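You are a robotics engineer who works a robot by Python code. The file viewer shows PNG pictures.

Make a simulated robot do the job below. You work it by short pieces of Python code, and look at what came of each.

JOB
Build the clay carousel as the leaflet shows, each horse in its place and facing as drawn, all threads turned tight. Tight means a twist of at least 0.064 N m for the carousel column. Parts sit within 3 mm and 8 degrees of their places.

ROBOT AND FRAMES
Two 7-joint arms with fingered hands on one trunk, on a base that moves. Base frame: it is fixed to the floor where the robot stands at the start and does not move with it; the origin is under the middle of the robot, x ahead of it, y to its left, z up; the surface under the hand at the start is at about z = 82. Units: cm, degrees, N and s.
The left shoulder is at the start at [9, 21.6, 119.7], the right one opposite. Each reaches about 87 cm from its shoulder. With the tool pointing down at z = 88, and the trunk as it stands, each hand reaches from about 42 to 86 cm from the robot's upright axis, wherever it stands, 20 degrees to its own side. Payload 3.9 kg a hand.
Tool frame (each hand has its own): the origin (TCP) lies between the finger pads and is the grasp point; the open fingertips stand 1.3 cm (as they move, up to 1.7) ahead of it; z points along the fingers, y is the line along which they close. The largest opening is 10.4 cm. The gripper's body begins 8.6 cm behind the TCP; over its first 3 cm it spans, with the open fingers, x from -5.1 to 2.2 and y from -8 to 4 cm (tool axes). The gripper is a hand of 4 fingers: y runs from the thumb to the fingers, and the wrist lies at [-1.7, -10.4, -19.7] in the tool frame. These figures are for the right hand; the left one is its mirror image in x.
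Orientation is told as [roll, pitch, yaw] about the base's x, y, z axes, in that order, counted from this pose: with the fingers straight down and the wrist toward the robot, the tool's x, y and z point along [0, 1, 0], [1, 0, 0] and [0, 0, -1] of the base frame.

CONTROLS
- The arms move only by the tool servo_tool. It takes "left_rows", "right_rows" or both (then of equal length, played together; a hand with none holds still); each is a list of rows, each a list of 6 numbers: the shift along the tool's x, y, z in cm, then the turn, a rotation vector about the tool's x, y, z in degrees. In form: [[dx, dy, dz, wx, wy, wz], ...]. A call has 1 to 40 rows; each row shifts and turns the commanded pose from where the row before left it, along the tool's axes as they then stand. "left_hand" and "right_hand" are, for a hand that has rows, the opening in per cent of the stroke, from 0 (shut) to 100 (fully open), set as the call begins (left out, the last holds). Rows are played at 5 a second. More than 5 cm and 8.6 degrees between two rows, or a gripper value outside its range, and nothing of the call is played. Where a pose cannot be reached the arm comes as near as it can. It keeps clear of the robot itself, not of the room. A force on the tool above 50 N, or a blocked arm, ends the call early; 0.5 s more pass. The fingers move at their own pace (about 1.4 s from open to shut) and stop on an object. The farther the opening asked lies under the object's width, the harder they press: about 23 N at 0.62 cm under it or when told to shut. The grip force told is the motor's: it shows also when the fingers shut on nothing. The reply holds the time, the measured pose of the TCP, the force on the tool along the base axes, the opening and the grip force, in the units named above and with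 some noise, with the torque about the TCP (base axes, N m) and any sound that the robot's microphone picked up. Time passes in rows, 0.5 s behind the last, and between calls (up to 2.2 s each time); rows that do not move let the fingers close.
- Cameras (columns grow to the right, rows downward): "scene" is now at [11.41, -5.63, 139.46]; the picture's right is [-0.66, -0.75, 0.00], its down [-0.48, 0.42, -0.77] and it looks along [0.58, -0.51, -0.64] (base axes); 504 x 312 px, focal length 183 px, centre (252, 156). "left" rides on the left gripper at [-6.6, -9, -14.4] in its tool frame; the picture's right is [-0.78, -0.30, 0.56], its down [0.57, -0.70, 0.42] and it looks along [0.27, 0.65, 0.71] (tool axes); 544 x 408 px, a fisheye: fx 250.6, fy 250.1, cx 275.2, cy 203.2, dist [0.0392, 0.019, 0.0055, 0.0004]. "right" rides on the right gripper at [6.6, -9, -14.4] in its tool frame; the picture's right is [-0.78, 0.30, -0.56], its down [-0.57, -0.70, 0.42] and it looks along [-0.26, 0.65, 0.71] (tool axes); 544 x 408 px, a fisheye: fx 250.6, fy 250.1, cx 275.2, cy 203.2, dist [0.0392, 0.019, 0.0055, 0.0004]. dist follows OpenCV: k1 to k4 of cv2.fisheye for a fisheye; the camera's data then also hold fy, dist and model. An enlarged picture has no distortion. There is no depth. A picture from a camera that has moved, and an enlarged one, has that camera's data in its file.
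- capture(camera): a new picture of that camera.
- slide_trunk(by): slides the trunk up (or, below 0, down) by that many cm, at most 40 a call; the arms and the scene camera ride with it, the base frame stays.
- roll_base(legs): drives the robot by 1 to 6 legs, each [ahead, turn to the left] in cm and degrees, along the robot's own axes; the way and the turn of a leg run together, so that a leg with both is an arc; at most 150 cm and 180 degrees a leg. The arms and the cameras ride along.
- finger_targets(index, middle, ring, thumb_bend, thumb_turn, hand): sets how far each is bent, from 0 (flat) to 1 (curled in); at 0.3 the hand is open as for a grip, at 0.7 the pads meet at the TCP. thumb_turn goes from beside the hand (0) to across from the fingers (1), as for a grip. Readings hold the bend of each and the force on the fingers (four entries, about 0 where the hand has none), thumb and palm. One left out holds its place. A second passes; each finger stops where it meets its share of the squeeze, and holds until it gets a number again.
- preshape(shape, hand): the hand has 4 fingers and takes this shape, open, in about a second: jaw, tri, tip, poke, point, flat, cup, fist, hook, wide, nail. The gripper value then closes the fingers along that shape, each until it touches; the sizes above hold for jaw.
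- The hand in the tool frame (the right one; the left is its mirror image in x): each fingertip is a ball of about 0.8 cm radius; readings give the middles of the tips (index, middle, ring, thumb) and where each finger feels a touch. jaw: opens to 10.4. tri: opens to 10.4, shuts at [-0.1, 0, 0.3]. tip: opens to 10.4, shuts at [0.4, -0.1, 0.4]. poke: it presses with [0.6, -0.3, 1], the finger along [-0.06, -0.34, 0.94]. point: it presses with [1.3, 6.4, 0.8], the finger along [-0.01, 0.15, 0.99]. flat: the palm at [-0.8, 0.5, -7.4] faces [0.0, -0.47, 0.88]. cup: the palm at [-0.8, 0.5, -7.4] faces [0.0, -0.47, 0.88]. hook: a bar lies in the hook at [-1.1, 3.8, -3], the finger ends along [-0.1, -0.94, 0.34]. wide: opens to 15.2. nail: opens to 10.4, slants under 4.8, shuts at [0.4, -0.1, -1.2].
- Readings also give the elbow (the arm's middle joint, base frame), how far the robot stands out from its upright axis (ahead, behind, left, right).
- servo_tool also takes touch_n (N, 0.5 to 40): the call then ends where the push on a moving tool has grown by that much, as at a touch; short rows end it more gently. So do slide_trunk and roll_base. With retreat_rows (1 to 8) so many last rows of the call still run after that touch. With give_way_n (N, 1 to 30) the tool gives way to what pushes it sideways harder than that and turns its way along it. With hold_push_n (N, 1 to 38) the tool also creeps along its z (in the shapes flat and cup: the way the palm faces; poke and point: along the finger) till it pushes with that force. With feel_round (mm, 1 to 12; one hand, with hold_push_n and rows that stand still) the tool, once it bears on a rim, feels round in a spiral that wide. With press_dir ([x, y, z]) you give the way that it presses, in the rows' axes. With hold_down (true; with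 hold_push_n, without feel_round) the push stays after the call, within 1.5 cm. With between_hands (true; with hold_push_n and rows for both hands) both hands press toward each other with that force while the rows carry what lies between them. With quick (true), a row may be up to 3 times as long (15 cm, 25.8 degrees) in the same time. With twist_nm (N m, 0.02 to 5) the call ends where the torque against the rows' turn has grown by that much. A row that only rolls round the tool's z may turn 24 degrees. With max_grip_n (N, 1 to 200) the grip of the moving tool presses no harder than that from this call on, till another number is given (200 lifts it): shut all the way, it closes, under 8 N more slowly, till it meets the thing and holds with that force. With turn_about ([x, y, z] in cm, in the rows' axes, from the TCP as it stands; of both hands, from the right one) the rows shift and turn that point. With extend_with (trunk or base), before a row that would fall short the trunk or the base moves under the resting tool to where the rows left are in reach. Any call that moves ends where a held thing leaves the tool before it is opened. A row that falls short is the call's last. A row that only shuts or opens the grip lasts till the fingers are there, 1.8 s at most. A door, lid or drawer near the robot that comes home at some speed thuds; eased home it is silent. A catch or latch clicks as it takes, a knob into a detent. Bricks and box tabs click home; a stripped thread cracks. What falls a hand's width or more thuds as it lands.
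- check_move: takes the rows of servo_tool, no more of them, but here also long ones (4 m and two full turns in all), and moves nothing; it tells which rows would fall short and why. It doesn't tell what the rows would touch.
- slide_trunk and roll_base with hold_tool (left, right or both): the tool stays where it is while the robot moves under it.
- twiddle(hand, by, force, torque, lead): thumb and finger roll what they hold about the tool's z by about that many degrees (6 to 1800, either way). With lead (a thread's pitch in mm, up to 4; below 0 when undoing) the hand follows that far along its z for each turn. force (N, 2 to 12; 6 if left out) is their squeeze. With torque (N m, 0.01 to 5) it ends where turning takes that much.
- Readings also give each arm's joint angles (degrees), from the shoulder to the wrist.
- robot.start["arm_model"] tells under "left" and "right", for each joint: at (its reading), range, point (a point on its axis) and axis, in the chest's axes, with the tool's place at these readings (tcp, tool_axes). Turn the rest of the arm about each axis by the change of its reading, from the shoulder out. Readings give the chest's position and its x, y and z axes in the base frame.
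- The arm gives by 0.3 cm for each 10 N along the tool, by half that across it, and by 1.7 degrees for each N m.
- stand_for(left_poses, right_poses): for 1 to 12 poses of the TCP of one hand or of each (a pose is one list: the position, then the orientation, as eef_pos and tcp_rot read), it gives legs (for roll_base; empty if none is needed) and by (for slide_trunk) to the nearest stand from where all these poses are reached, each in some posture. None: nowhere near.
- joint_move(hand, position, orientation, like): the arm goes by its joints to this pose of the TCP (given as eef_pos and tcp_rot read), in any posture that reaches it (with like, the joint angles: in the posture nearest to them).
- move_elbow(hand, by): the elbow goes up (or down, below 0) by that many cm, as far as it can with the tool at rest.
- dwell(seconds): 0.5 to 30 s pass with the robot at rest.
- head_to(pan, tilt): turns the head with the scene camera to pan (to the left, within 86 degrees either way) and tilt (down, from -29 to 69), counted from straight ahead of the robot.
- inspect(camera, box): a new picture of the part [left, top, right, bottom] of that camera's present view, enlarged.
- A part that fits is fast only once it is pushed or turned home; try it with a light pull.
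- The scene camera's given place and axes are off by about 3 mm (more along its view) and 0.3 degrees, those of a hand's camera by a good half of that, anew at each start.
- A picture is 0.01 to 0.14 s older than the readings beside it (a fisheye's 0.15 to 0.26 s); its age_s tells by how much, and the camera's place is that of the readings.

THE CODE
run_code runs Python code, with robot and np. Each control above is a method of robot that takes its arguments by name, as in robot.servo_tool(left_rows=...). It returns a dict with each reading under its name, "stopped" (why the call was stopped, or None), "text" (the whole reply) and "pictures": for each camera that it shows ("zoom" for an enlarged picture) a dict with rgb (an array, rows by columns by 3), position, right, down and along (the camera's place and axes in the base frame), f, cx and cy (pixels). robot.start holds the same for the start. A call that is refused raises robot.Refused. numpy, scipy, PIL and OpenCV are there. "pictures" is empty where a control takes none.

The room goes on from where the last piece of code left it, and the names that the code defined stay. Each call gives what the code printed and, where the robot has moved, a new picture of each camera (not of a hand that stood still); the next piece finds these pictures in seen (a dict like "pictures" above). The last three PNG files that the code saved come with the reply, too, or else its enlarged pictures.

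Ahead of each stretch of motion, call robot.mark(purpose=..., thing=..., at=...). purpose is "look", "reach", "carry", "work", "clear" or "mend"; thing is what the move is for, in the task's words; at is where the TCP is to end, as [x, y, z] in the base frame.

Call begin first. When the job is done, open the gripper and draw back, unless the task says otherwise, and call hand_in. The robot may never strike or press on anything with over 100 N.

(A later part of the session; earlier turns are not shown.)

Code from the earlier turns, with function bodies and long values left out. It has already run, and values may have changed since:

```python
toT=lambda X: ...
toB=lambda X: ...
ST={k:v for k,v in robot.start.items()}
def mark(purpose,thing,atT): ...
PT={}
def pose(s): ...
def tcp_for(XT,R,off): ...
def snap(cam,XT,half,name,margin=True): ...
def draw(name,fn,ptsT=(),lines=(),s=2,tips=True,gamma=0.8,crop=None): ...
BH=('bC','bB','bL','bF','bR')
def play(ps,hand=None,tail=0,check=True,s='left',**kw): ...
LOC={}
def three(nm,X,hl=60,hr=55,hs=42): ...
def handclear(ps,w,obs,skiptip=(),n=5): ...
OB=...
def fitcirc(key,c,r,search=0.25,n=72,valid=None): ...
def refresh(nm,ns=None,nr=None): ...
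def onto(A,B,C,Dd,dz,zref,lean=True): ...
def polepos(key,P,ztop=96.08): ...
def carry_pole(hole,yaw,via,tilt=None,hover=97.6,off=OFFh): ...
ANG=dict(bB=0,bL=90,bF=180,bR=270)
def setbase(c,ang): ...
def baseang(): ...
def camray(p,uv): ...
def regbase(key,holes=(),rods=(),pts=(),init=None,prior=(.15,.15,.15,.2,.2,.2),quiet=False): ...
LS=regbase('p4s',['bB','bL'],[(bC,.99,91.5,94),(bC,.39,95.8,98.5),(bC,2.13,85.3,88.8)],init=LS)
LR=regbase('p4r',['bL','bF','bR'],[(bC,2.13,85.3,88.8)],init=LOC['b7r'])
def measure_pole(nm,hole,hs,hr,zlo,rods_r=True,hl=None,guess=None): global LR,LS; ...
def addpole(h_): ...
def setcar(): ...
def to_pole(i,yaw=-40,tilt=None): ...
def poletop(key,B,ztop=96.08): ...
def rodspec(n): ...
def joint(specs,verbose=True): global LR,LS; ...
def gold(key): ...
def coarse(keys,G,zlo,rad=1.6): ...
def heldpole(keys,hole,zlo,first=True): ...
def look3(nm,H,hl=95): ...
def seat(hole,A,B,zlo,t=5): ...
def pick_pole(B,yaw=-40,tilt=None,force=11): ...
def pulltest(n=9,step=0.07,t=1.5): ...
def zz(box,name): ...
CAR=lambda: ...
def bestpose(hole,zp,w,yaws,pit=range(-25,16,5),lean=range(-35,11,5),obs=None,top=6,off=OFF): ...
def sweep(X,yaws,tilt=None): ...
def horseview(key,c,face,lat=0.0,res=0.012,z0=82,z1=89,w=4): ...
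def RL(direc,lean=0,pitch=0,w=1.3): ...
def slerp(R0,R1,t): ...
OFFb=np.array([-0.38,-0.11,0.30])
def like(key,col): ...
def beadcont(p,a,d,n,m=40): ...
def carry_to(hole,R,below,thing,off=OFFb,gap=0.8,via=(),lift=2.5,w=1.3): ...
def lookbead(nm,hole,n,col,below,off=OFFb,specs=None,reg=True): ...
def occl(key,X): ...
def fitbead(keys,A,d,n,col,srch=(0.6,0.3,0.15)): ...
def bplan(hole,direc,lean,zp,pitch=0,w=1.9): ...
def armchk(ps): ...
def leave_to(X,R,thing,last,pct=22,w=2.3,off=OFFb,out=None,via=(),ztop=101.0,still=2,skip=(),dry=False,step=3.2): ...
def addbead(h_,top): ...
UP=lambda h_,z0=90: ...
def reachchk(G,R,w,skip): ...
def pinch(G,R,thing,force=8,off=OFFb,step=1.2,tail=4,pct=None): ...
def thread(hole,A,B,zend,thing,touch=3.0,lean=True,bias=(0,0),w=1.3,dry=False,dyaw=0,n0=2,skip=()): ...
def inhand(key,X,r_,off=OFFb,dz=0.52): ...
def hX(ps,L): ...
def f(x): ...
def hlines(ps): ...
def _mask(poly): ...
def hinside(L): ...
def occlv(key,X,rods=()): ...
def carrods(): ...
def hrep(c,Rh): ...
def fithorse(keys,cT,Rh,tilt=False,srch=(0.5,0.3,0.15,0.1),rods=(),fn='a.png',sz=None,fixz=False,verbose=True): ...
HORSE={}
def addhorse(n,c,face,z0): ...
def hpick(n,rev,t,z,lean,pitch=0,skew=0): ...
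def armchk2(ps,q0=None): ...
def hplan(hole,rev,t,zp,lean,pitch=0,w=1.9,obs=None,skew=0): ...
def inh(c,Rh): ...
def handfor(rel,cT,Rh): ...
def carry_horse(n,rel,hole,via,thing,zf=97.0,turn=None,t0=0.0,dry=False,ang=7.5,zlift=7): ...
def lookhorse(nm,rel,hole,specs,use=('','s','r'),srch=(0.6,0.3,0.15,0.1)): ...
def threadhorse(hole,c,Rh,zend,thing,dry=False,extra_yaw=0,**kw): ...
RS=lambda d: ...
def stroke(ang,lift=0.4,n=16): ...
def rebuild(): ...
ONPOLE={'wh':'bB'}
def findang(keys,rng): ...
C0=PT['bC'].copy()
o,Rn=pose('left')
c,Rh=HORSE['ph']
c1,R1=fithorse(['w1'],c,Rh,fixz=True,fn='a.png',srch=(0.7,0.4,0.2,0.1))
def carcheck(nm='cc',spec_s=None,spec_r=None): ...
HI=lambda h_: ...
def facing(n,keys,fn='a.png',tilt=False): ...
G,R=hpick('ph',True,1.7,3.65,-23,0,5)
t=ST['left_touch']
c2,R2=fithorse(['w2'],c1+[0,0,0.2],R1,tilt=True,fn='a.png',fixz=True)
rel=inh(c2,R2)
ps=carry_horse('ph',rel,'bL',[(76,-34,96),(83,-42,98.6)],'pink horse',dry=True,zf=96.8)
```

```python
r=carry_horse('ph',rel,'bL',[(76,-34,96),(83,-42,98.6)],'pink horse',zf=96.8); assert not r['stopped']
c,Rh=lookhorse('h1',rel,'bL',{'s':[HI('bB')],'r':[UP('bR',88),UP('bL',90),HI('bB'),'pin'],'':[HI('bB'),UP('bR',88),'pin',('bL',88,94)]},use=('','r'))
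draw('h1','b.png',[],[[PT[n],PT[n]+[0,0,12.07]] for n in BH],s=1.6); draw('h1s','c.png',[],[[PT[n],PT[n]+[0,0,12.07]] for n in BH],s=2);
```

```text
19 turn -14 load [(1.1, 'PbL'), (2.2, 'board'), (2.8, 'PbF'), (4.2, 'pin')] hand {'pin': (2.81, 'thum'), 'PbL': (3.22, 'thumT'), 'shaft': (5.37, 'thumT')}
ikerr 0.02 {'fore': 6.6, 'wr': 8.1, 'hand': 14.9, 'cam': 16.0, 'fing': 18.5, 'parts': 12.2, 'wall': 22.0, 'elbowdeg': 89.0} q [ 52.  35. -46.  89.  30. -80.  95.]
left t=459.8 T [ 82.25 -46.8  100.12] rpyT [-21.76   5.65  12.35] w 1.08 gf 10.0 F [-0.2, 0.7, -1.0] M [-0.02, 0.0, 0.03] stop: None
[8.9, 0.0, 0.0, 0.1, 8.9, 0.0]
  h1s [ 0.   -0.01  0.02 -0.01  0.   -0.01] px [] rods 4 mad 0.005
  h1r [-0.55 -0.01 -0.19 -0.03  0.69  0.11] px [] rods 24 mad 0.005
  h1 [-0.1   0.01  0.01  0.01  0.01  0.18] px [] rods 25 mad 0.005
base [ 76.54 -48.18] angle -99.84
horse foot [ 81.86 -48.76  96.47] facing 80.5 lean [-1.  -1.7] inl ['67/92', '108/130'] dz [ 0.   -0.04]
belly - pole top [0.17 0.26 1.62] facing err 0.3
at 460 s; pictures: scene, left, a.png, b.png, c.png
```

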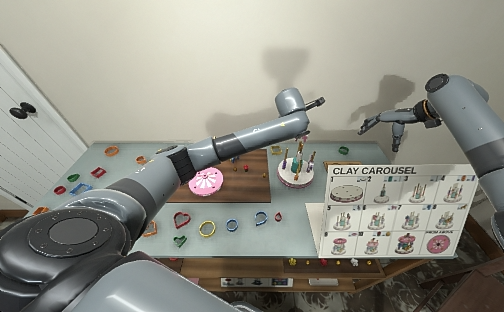

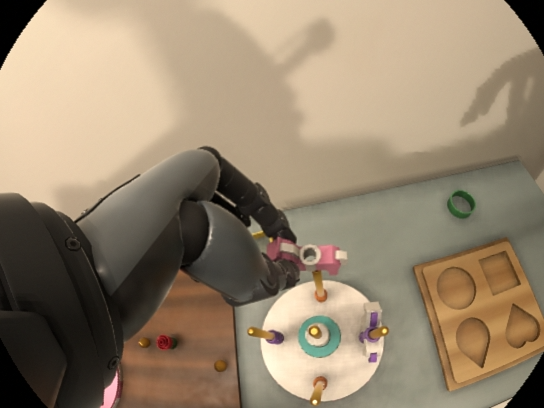

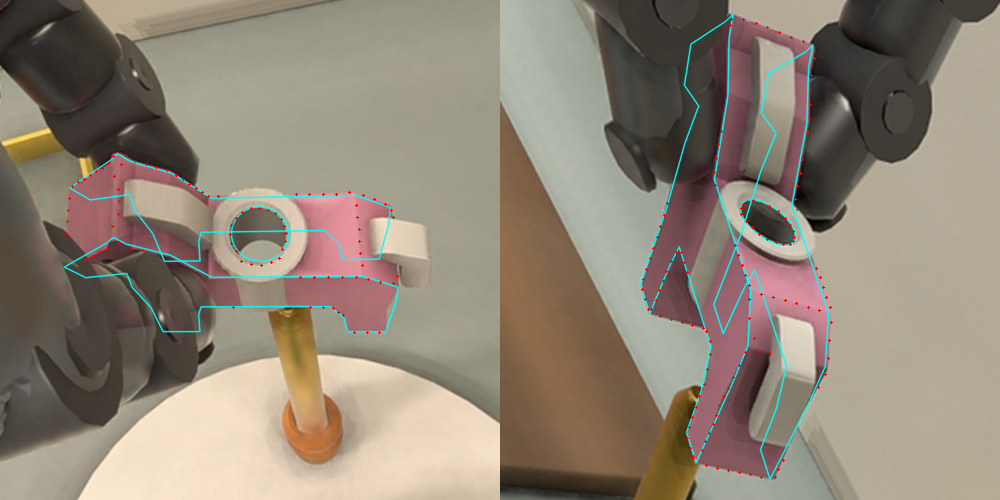

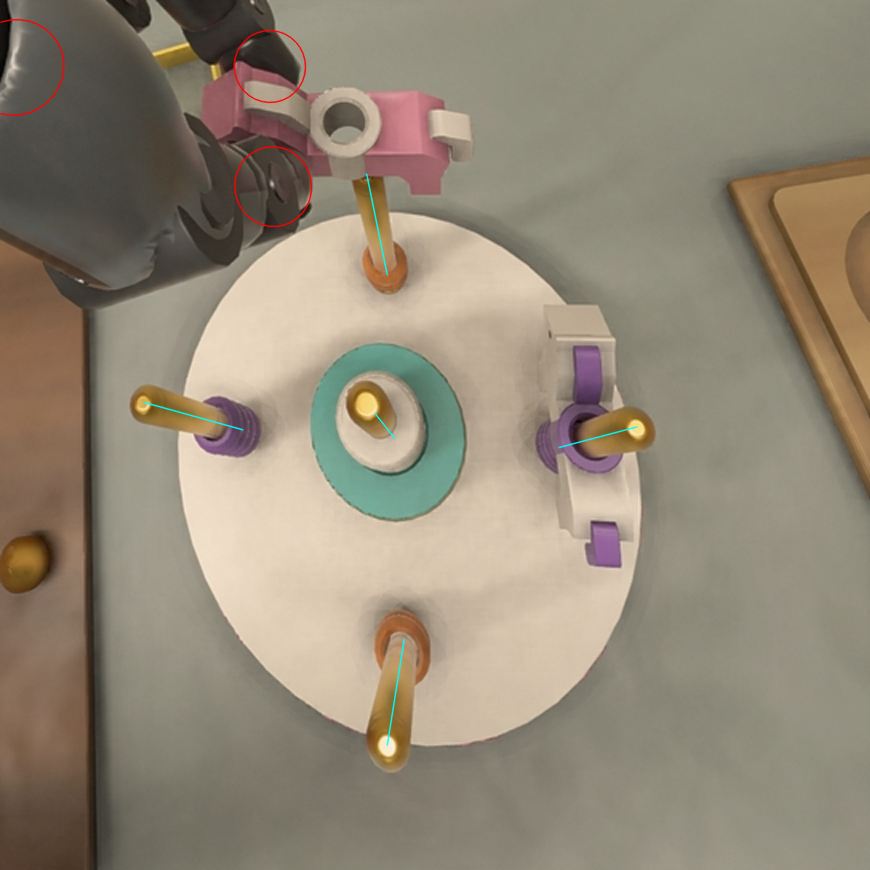

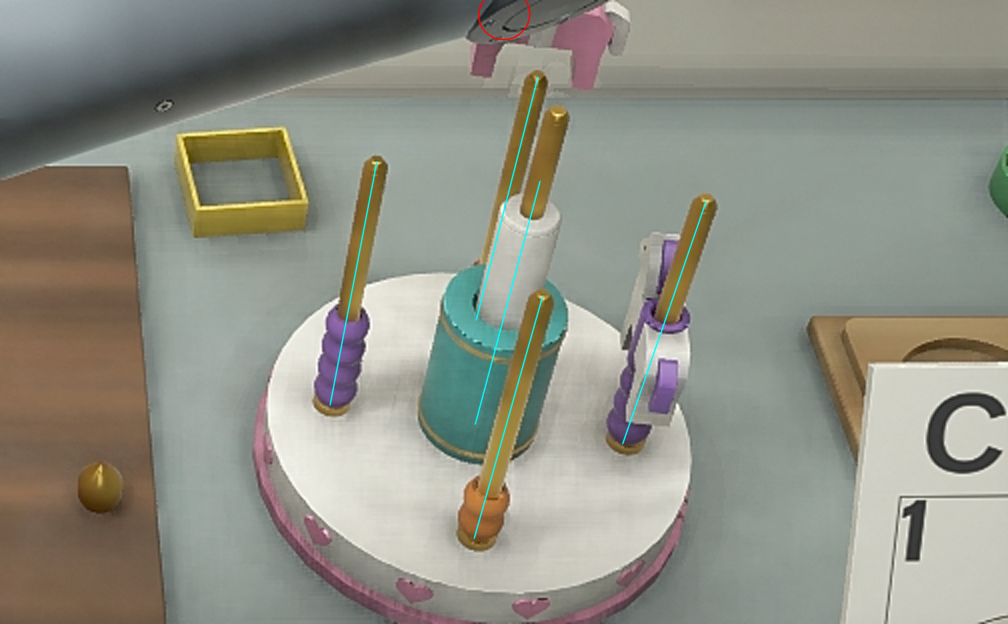

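```python
for z in (88.5,88,87.5,86.9): threadhorse('bL',c,Rh,z,'',dry=True)
rel=inh(c,Rh); H=PT['bL']
r=threadhorse('bL',c,Rh,87.9,'pink horse')
o,Rn=pose('left'); c=toT(o+Rn@rel[0]); Rh=Rn@rel[1]
three('h2',c+[0,0,2],130,60,30); LOC['h2s']=LS; LOC['h2r']=LR; LOC['h2']=LOC['h1']
c,Rh=fithorse(['h2','h2r'],c,Rh,tilt=True,rods=carrods(),srch=(0.4,0.2,0.1)); print('target',baseang()+180,H)
draw('h2','b.png',tips=False,s=1.6); draw('h2r','c.png',tips=False,s=1.6);
```

```text
24 {'PbF': (0.67, 'thum'), 'shaft': (0.72, 'thum'), 'drum': (0.93, 'thumT'), 'PbL': (1.3, 'thum')}
ikerr 0.00 {'fore': 5.8, 'wr': 7.3, 'hand': 13.3, 'cam': 16.0, 'fing': 19.0, 'parts': 5.3, 'wall': 22.2, 'elbowdeg': 81.6} q [ 46.  31. -50.  82.  24. -69.  97.]
25 {'PbF': (0.62, 'thum'), 'drum': (0.66, 'thum'), 'shaft': (0.71, 'thum'), 'PbL': (1.3, 'thum')}
ikerr 0.00 {'fore': 5.8, 'wr': 7.3, 'hand': 13.3, 'cam': 16.0, 'fing': 19.0, 'parts': 4.9, 'wall': 22.2, 'elbowdeg': 81.1} q [ 45.  31. -50.  81.  24. -68.  98.]
26 {'drum': (0.4, 'thum'), 'PbF': (0.59, 'thum'), 'shaft': (0.71, 'thum'), 'PbL': (1.3, 'thum')}
ikerr 0.00 {'fore': 5.8, 'wr': 7.3, 'hand': 13.3, 'cam': 16.0, 'fing': 19.0, 'parts': 4.5, 'wall': 22.2, 'elbowdeg': 80.5} q [ 45.  31. -50.  81.  24. -67.  98.]
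27 {'drum': (0.1, 'thum'), 'PbF': (0.58, 'thum'), 'shaft': (0.71, 'thum'), 'PbL': (1.3, 'thum')}
ikerr 0.00 {'fore': 5.8, 'wr': 7.3, 'hand': 13.3, 'cam': 16.0, 'fing': 19.0, 'parts': 4.0, 'wall': 22.2, 'elbowdeg': 79.9} q [ 45.  31. -50.  80.  23. -67.  98.]
25 {'drum': (0.61, 'thum'), 'PbF': (0.62, 'thum'), 'shaft': (0.71, 'thum'), 'PbL': (1.3, 'thum')}
ikerr 0.00 {'fore': 5.8, 'wr': 7.3, 'hand': 13.3, 'cam': 16.0, 'fing': 19.0, 'parts': 4.8, 'wall': 22.2, 'elbowdeg': 81.0} q [ 45.  31. -50.  81.  24. -68.  98.]
left t=462.2 T [ 82.12 -47.12  97.98] rpyT [-23.42   6.88  11.61] w 1.06 gf 9.5 F [-0.3, 0.8, -0.4] M [-0.01, -0.01, -0.01] stop: stopped in row 10 (left hand): the force on the tool changed by as much as was asked; the commanded pose now lies on the row's line, as far along as the tool got
["stopped in row 10 (left hand): the force on the tool changed by as much as was asked; the commanded pose now lies on the row's line, as far along as the tool got"]
foot now at z 95.87 [10.0, 0.0, 0.0, 0.0, 9.9, 0.0]
horse foot [ 81.59 -49.13  94.52] facing 80.3 lean [ 0.7 -1.1] inl ['59/87', '106/128'] dz [ 0.   -0.14]
target 80.16041460192665 [ 81.67 -49.07  84.33]
at 462 s; pictures: scene, left, a.png, b.png, c.png
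```

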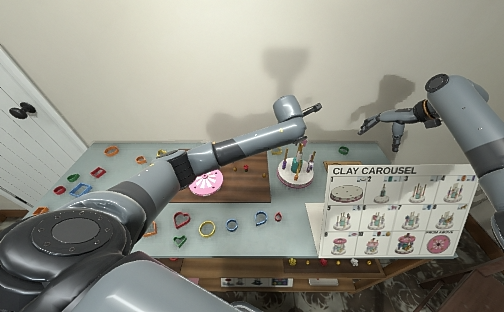

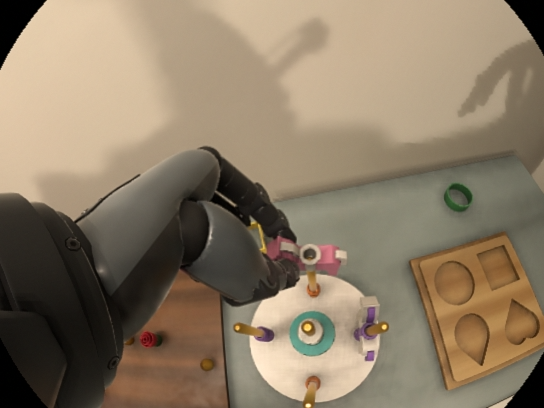

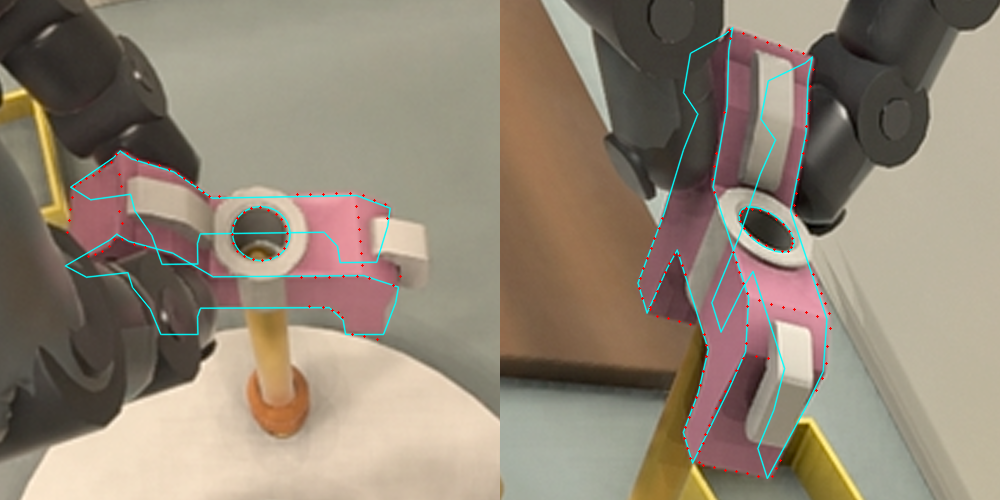

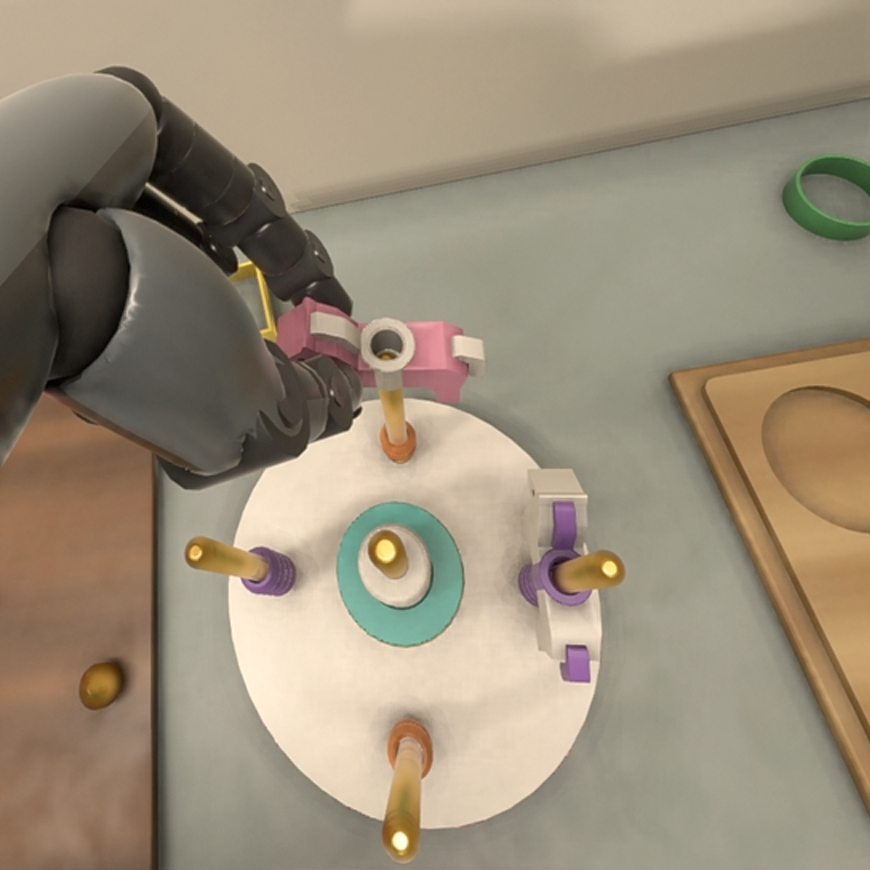

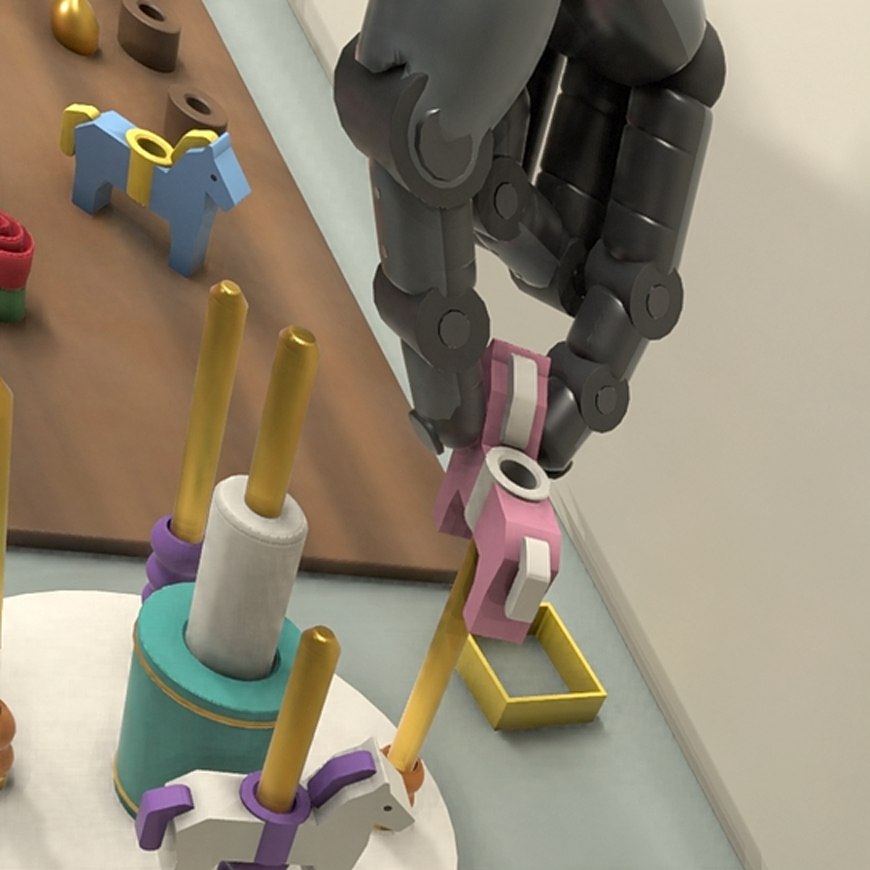

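```python
o,Rn=pose('left'); rel=inh(c,Rh); zb=c[2]+1.55; tot=zb-0.1-87.7; o1=o+toB([0.04,0.03,0])
zs=[0.12,0.3,0.55,0.9]+list(np.arange(1.35,tot-0.3,0.5))+[tot]
ps=[(o1-[0,0,z],Rn) for z in zs]; mark('carry','pink horse',toT(ps[-1][0]))
r=play(ps,touch_n=4); print(ST['left_finger forces'])
o,Rn=pose('left'); c=toT(o+Rn@rel[0]); Rh=Rn@rel[1]
three('h2',c+[0,0,2],130,60,30); LOC['h2s']=LS; LOC['h2r']=LR; LOC['h2']=LOC['h1']
c,Rh=fithorse(['h2','h2r'],c,Rh,tilt=True,rods=carrods(),srch=(0.4,0.2,0.1)); print('target',baseang()+180,H)
draw('h2','b.png',tips=False,s=1.6); draw('h2r','c.png',tips=False,s=1.6);
```

```text
left t=466.4 T [ 82.11 -47.03  89.84] rpyT [-23.52   6.88  11.72] w 1.06 gf 10.3 F [-0.2, 0.3, -0.3] M [-0.01, 0.0, 0.0] stop: None
[9.8, 0.0, 0.1, 0.0, 9.7, 0.0]
horse foot [ 81.62 -49.11  86.4 ] facing 81.2 lean [ 0.1 -0.4] inl ['59/77', '81/95'] dz [ 0.   -0.05]
target 80.16041460192665 [ 81.67 -49.07  84.33]
at 466 s; pictures: scene, left, a.png, b.png, c.png
```

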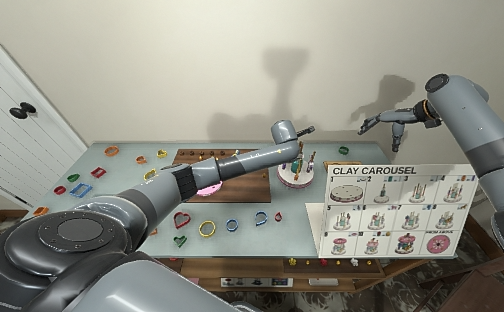

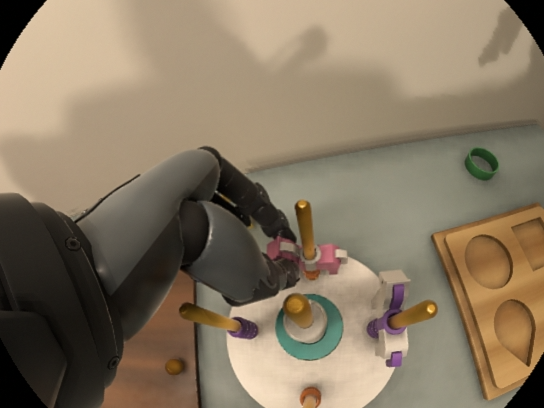

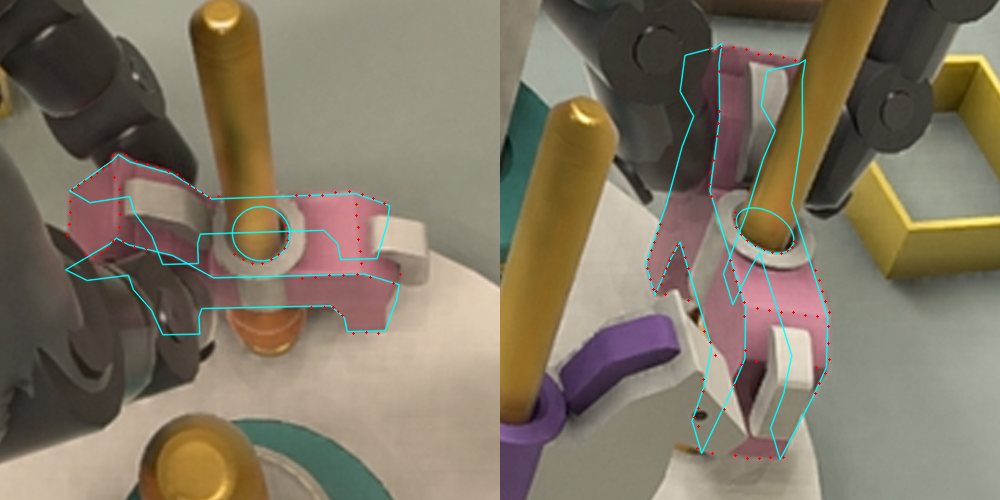

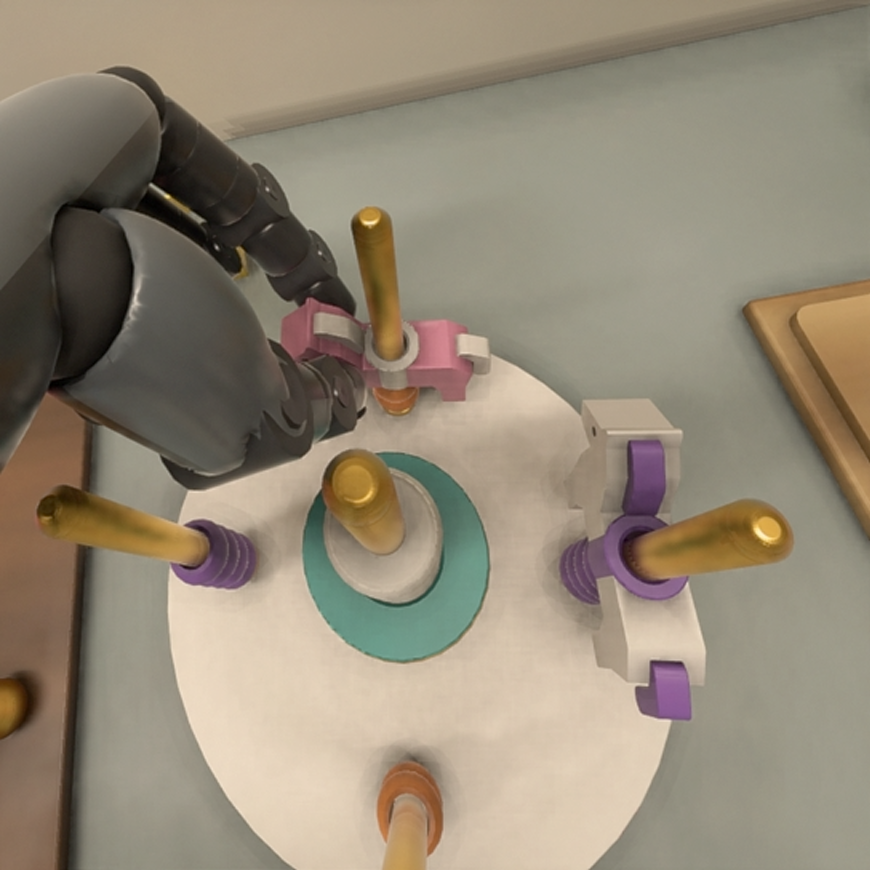

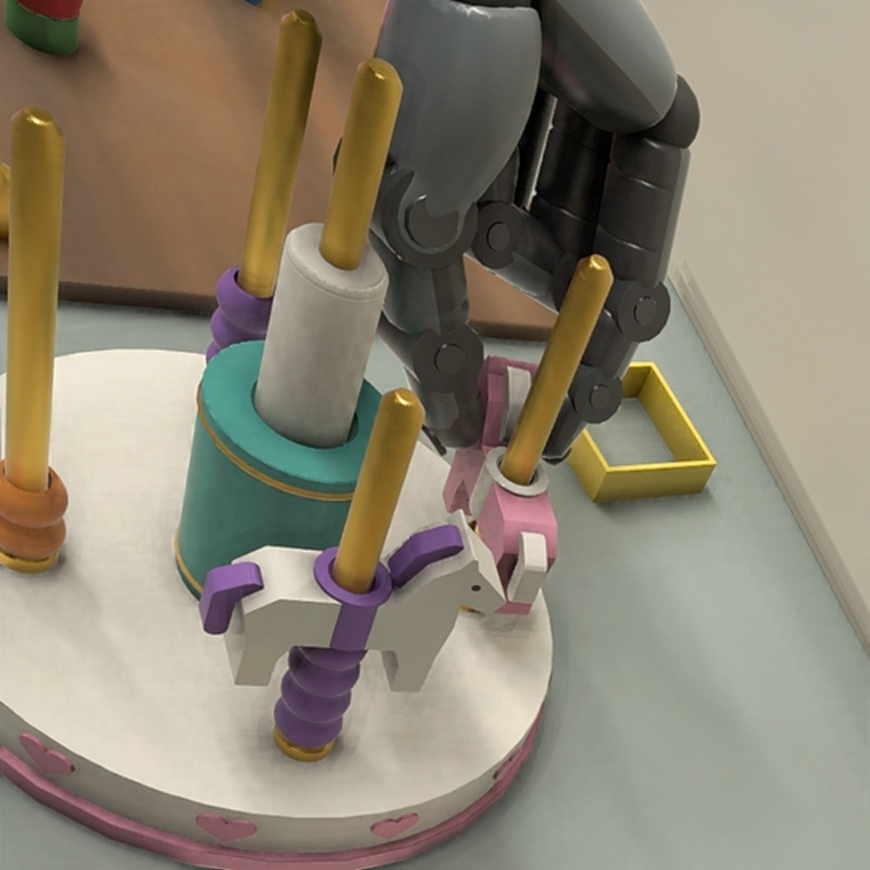

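```python
o,Rn=pose('left'); z0=o[2]
r=play([(o-[0,0,z],Rn) for z in (0.3,0.6,0.8,0.95,1.1,1.25)],touch_n=2.5); print(z0-pose('left')[0][2],ST['left_finger forces'],ST['left_touch'])
o,Rn=pose('left'); c=toT(o+Rn@rel[0]); Rh=Rn@rel[1]
three('h2',c+[0,0,2],80,40,30); LOC['h2s']=LS; LOC['h2r']=LR; LOC['h2']=LOC['h1']
c,Rh=fithorse(['h2','h2r'],c,Rh,tilt=True,rods=carrods(),srch=(0.4,0.2,0.1))
ONPOLE['ph']='bL'; rebuild()
G,R=hpick('bh',False,-1.15,2.5,-8,0,5)
ps=leave_to(G+[0,0,4.0],R,'blue horse','pink horse',pct=19,w=1.9,out=(0.15,0.12),via=[(84,-38,101)],dry=True)
ps=[(tcp_for(G+[0,0,dz],R,OFFb),R) for dz in (0,1,2,4,8)]
print('pick',handclear(ps,2.7,OB,skiptip=('bh',),n=4),armchk2(ps))
```

```text
left t=468.1 T [ 82.03 -46.93  88.98] rpyT [-23.48   6.83  11.66] w 1.06 gf 9.7 F [0.1, -0.4, 0.8] M [-0.02, 0.02, 0.01] stop: stopped in row 6 (left hand): the force on the tool changed by as much as was asked; the commanded pose now lies on the row's line, as far along as the tool got
["stopped in row 6 (left hand): the force on the tool changed by as much as was asked; the commanded pose now lies on the row's line, as far along as the tool got"]
0.8534872966218359 [10.1, 0.0, 0.0, 0.0, 10.1, 0.0] [[-0.62, 0.46, 0.22], None, None, [-0.15, -0.93, 0.2]]
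horse foot [ 81.57 -49.21  85.59] facing 81.5 lean [0.7 3.1] inl ['59/83', '82/95'] dz [ 0.   -0.01]
18 {'ph4': (0.02, 'thumT'), 'ph3': (0.08, 'thumT'), 'ph5': (0.29, 'thumT'), 'PbF': (0.49, 'thum')}
ikerr 0.01 {'fore': 6.7, 'wr': 8.2, 'hand': 13.4, 'cam': 16.3, 'fing': 20.6, 'parts': 4.2, 'wall': 19.3, 'elbowdeg': 80.8} q [  39.   48.  -49.   90.   29. -106.  133.]
pick {'bh1': (1.0, 'inde'), 'bh2': (1.22, 'thum'), 'bh0': (1.24, 'inde'), 'board': (1.64, 'thumT')} ('e0.0', {'fore': 15.7, 'cam': 30.2, 'parts': 8.1, 'wall': 19.3, 'elbowdeg': 84.8}, array([  39.,   48.,  -43.,   93.,   28., -111.,  130.]))
at 468 s; pictures: scene, left, a.png
```

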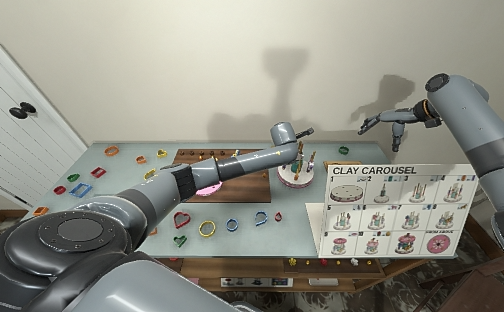

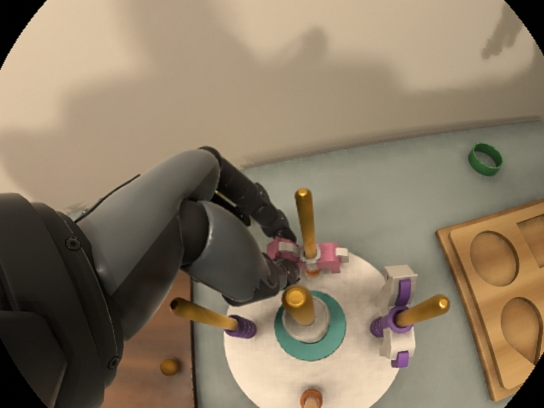

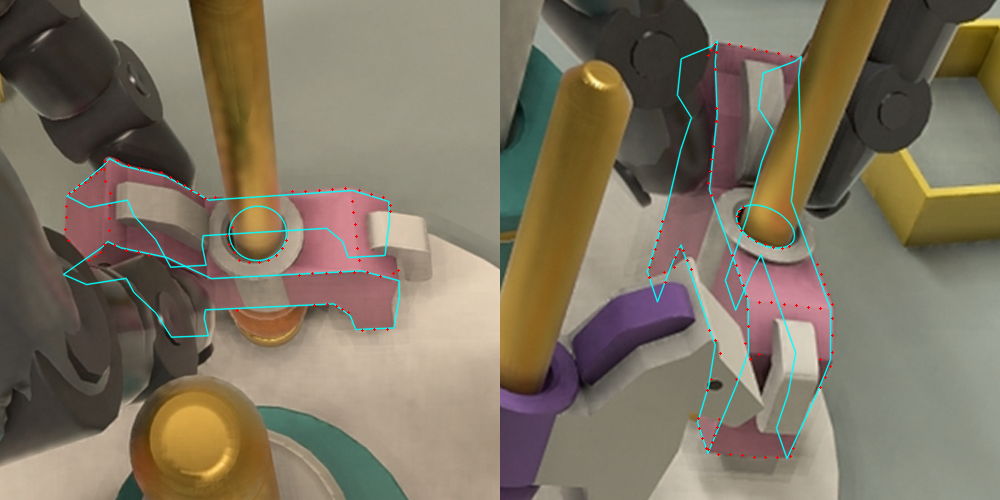

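```python
r=leave_to(G+[0,0,4.0],R,'blue horse','pink horse',pct=19,w=1.9,out=(0,0),via=[(84,-37,101)],ztop=100)
c,Rh=HORSE['bh']; snap('left',c+[0,0,2.5],70,'w1'); 
c1,R1=fithorse(['w1'],c,Rh,fixz=True,fn='a.png',srch=(0.7,0.4,0.2,0.1))
carcheck('cc',[UP('bF'),UP('bR',88),HI('bB'),'pin'],[UP('bR',88),UP('bL',91),HI('bB'),'pin'])
facing('wh',['ccs','ccr'],fn=None); facing('ph',['ccs','ccr'],fn='c.png',tilt=True)
```

```text
18 {'ph3': (0.22, 'thumT'), 'ph4': (0.25, 'thumT'), 'ph5': (0.34, 'indeT'), 'PbF': (0.47, 'thum')}
ikerr 0.01 {'fore': 5.9, 'wr': 7.4, 'hand': 13.3, 'cam': 15.9, 'fing': 19.2, 'parts': 4.2, 'wall': 19.3, 'elbowdeg': 80.8} q [  40.   49.  -50.   90.   30. -105.  134.]
left t=473.1 T [ 83.03 -20.62  89.01] rpyT [-8.41  0.03 69.13] w 2.09 gf 0.0 F [0.1, 0.7, -0.4] M [0.02, 0.03, -0.02] stop: None
horse foot [ 83.97 -21.49  82.53] facing -42.1 lean [0. 0.] inl ['85/114'] dz [0.01]
  ccs [-0.   -0.    0.02 -0.   -0.01  0.03] px [] rods 24 mad 0.008
  ccr [-0.51 -0.   -0.17  0.01  0.65  0.02] px [] rods 23 mad 0.006
base [ 76.55 -48.14] angle -99.78
horse foot [ 75.72 -53.23  87.73] facing -8.9 lean [-0.  0.] inl ['77/99', '107/145'] dz [ 0.02 -0.12]
wh facing err 0.9 off [0.05 0.03]
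horse foot [ 81.64 -49.09  85.5 ] facing 82.6 lean [0.1 0.1] inl ['54/73', '84/110'] dz [ 0.   -0.02]
ph facing err 2.4 off [-0.04 -0.07]
at 473 s; pictures: scene, left, a.png, b.png, c.png
```

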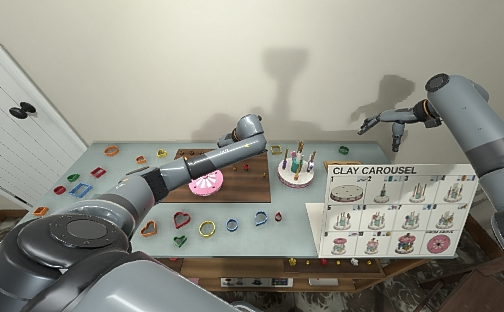

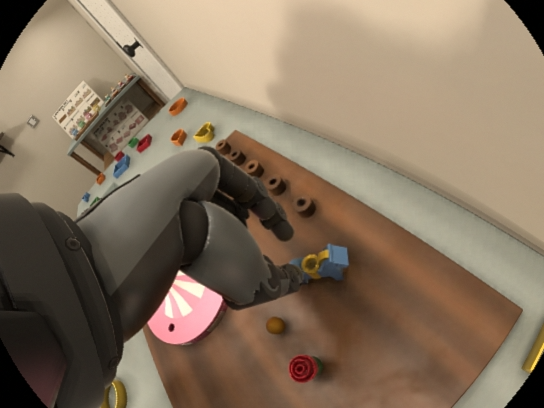

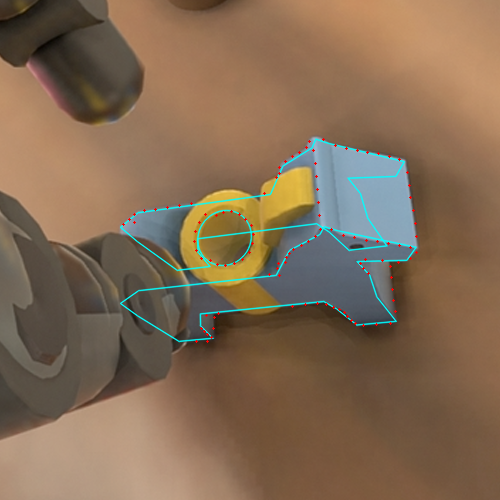

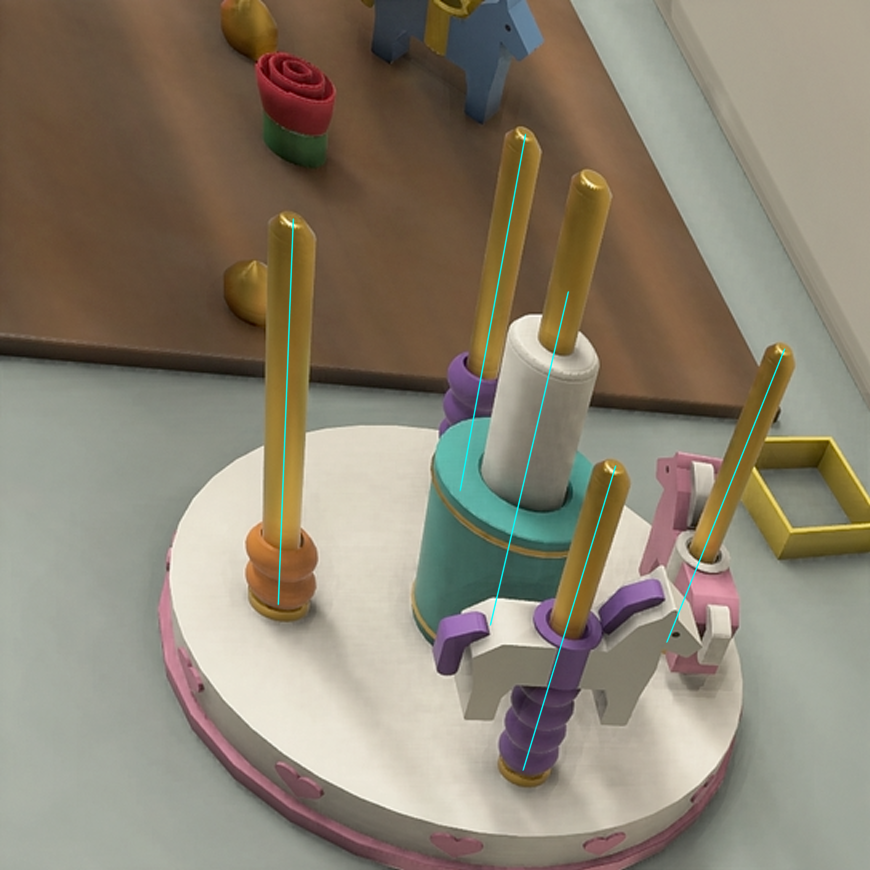

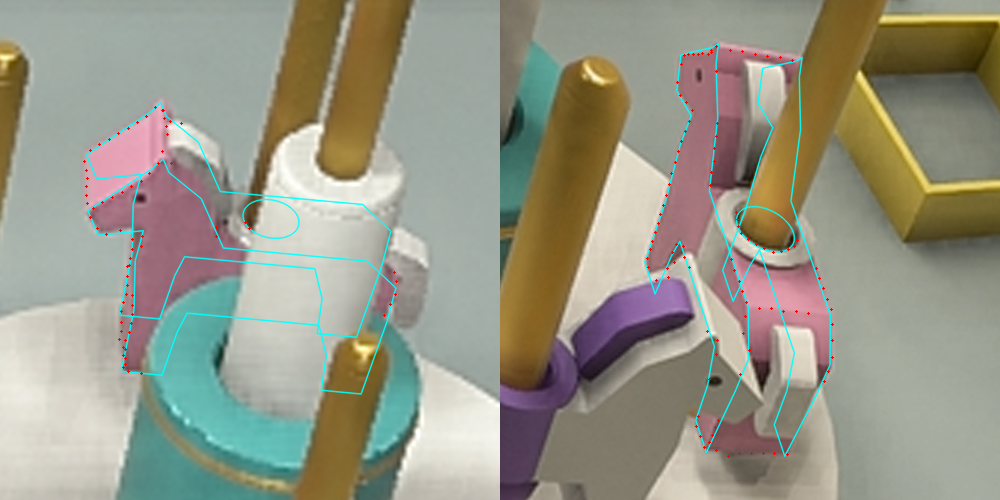

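```python
HORSE['bh']=(c1,R1); G,R=hpick('bh',False,-1.15,2.5,-8,0,4)
r=pinch(G,R,'blue horse',force=10,pct=25); t=ST['left_touch']; assert t[0] and t[3] and ST['left_grip_width']>0.8
snap('left',c1+[0,0,2.5],75,'w2')
c2,R2=fithorse(['w2'],c1+[0,0,0.2],R1,tilt=True,fn='b.png',fixz=True); rel=inh(c2,R2); print(rel[0]); assert abs(hrep(c2,R2)[1]).max()<6
r=carry_horse('bh',rel,'bF',[(82.5,-27,96),(79,-36,98.5)],'blue horse',turn=-1,t0=0.08,zf=96.8); assert not r['stopped']
c,Rh=lookhorse('h1',rel,'bF',{'s':[HI('bB'),UP('bR',88),'pin'],'r':[UP('bR',88),UP('bL',91),HI('bB'),'pin'],'':[HI('bB'),UP('bR',88),'pin']})
```

```text
left t=474.8 T [ 82.79 -20.27  85.44] rpyT [-8.24 -0.01 67.82] w 2.65 gf 0.0 F [-0.5, -0.2, -0.6] M [-0.02, -0.01, -0.02] stop: None
pinch err [0.03 0.18 0.17]
left t=476.3 T [ 82.76 -20.33  85.45] rpyT [-8.31 -0.05 67.84] w 1.12 gf 10.5 F [-0.4, 0.0, 0.8] M [0.0, -0.01, -0.01] stop: None
[[-0.82, 1.14, 0.43], [1.05, -0.39, -4.95], [3.06, -0.76, -5.78], [0.14, -1.29, 0.16]] [7.8, 0.0, 0.0, 0.0, 7.8, 0.0] [[-0.56, 0.61, 0.35], None, None, [-0.11, -0.61, 0.31]]
horse foot [ 84.03 -21.47  82.73] facing -45.8 lean [-1.3 -1.3] inl ['88/112'] dz [0.]
[-1.2  -0.58  2.91]
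26 turn -144 load [(1.1, 'PbF'), (2.2, 'board'), (3.8, 'f3'), (4.2, 'pin')] hand {'pin': (2.26, 'inde'), 'PbF': (2.28, 'thumT'), 'shaft': (4.44, 'indeT')}
ikerr 0.02 {'fore': 16.6, 'wr': 18.1, 'hand': 21.2, 'cam': 18.3, 'fing': 21.8, 'parts': 8.4, 'wall': 13.4, 'elbowdeg': 81.5} q [ 56.  44. -41.  81.  82. -69. -13.]
left t=482.4 T [ 78.99 -43.48  99.31] rpyT [ -7.58   1.99 -76.22] w 1.05 gf 9.5 F [0.4, 0.1, -0.6] M [0.02, -0.02, 0.03] stop: None
[9.1, 0.1, 0.1, 0.1, 9.1, 0.0]
  h1s [ 0.01 -0.01  0.03  0.   -0.    0.02] px [] rods 17 mad 0.012
  h1r [-0.51  0.01 -0.17  0.06  0.62 -0.07] px [] rods 23 mad 0.005
  h1 [ 0.08  0.05 -0.08 -0.03 -0.07  0.08] px [] rods 17 mad 0.004
base [ 76.5  -48.11] angle -99.63
horse foot [ 77.26 -43.18  96.58] facing 173.0 lean [-1.1 -0.8] inl ['91/117', '80/129', '96/147'] dz [-0.01  0.1  -0.03]
belly - pole top [-0.13 -0.21  1.73] facing err 2.7
at 482 s; pictures: scene, left, b.png, a.png
```

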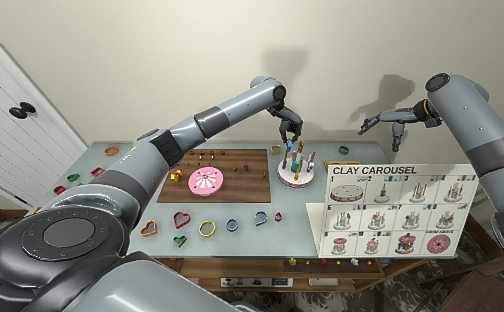

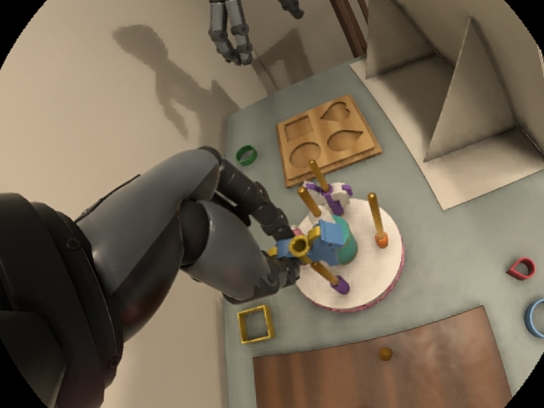

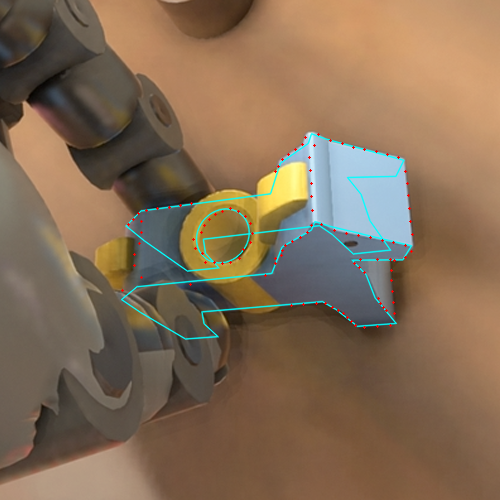

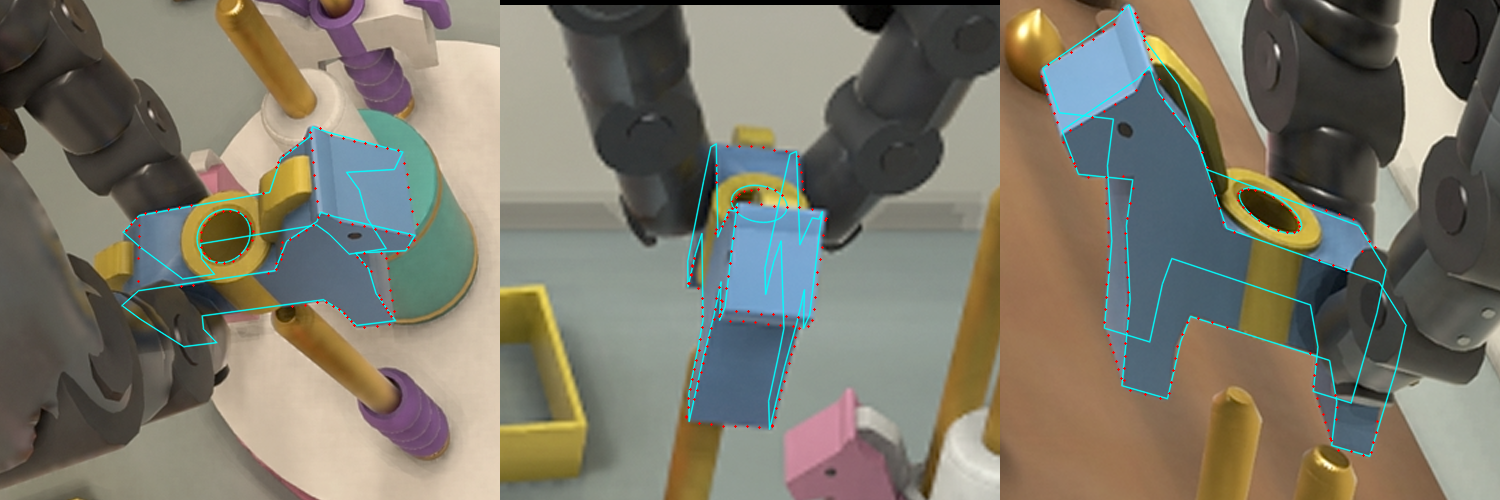

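```python
ps=threadhorse('bF',c,Rh,89.05,'',dry=True)
cl_=handclear(ps,1.9,{k:v for k,v in OB.items() if k.startswith('ph')},n=2); print(cl_); assert list(cl_.values())[0][0]>0.4
rel=inh(c,Rh); H=PT['bF']
r=threadhorse('bF',c,Rh,89.05,'blue horse')
o,Rn=pose('left'); c=toT(o+Rn@rel[0]); Rh=Rn@rel[1]
three('h2',c+[0,0,2],80,40,18); LOC['h2s']=LS; LOC['h2r']=LR; LOC['h2']=LOC['h1']
c,Rh=fithorse(['h2','h2s','h2r'],c,Rh,tilt=True,rods=carrods(),srch=(0.4,0.2,0.1)); print('target',baseang()+270,H)
```

```text
22 {'drum': (0.49, 'inde'), 'PbF': (1.08, 'thum'), 'shaft': (1.26, 'inde'), 'PbL': (1.59, 'mid')}
ikerr 0.01 {'fore': 17.2, 'wr': 18.8, 'hand': 21.2, 'cam': 18.2, 'fing': 22.2, 'parts': 10.4, 'wall': 12.5, 'elbowdeg': 71.2} q [ 52.  37. -43.  71.  82. -64. -24.]
{'ph4': (1.73, 'inde'), 'ph5': (1.84, 'inde')}
22 {'drum': (0.49, 'inde'), 'PbF': (1.08, 'thum'), 'shaft': (1.26, 'inde'), 'PbL': (1.59, 'mid')}
ikerr 0.01 {'fore': 17.2, 'wr': 18.8, 'hand': 21.2, 'cam': 18.2, 'fing': 22.2, 'parts': 10.4, 'wall': 12.5, 'elbowdeg': 71.2} q [ 52.  37. -43.  71.  82. -64. -24.]
left t=487.1 T [ 79.27 -43.24  90.39] rpyT [ -8.7    1.02 -78.7 ] w 1.06 gf 9.5 F [0.7, 0.1, 1.6] M [-0.03, -0.01, 0.03] stop: None
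foot now at z 89.21 [9.5, 0.0, 0.0, 0.0, 9.7, 0.0]
horse foot [ 77.33 -42.93  87.77] facing 169.1 lean [2.3 1.4] inl ['64/90', '53/74', '46/88'] dz [ 0.    0.01 -0.22]
target 170.37373920663686 [ 77.37 -42.99  84.33]
at 487 s; pictures: scene, left, a.png
```

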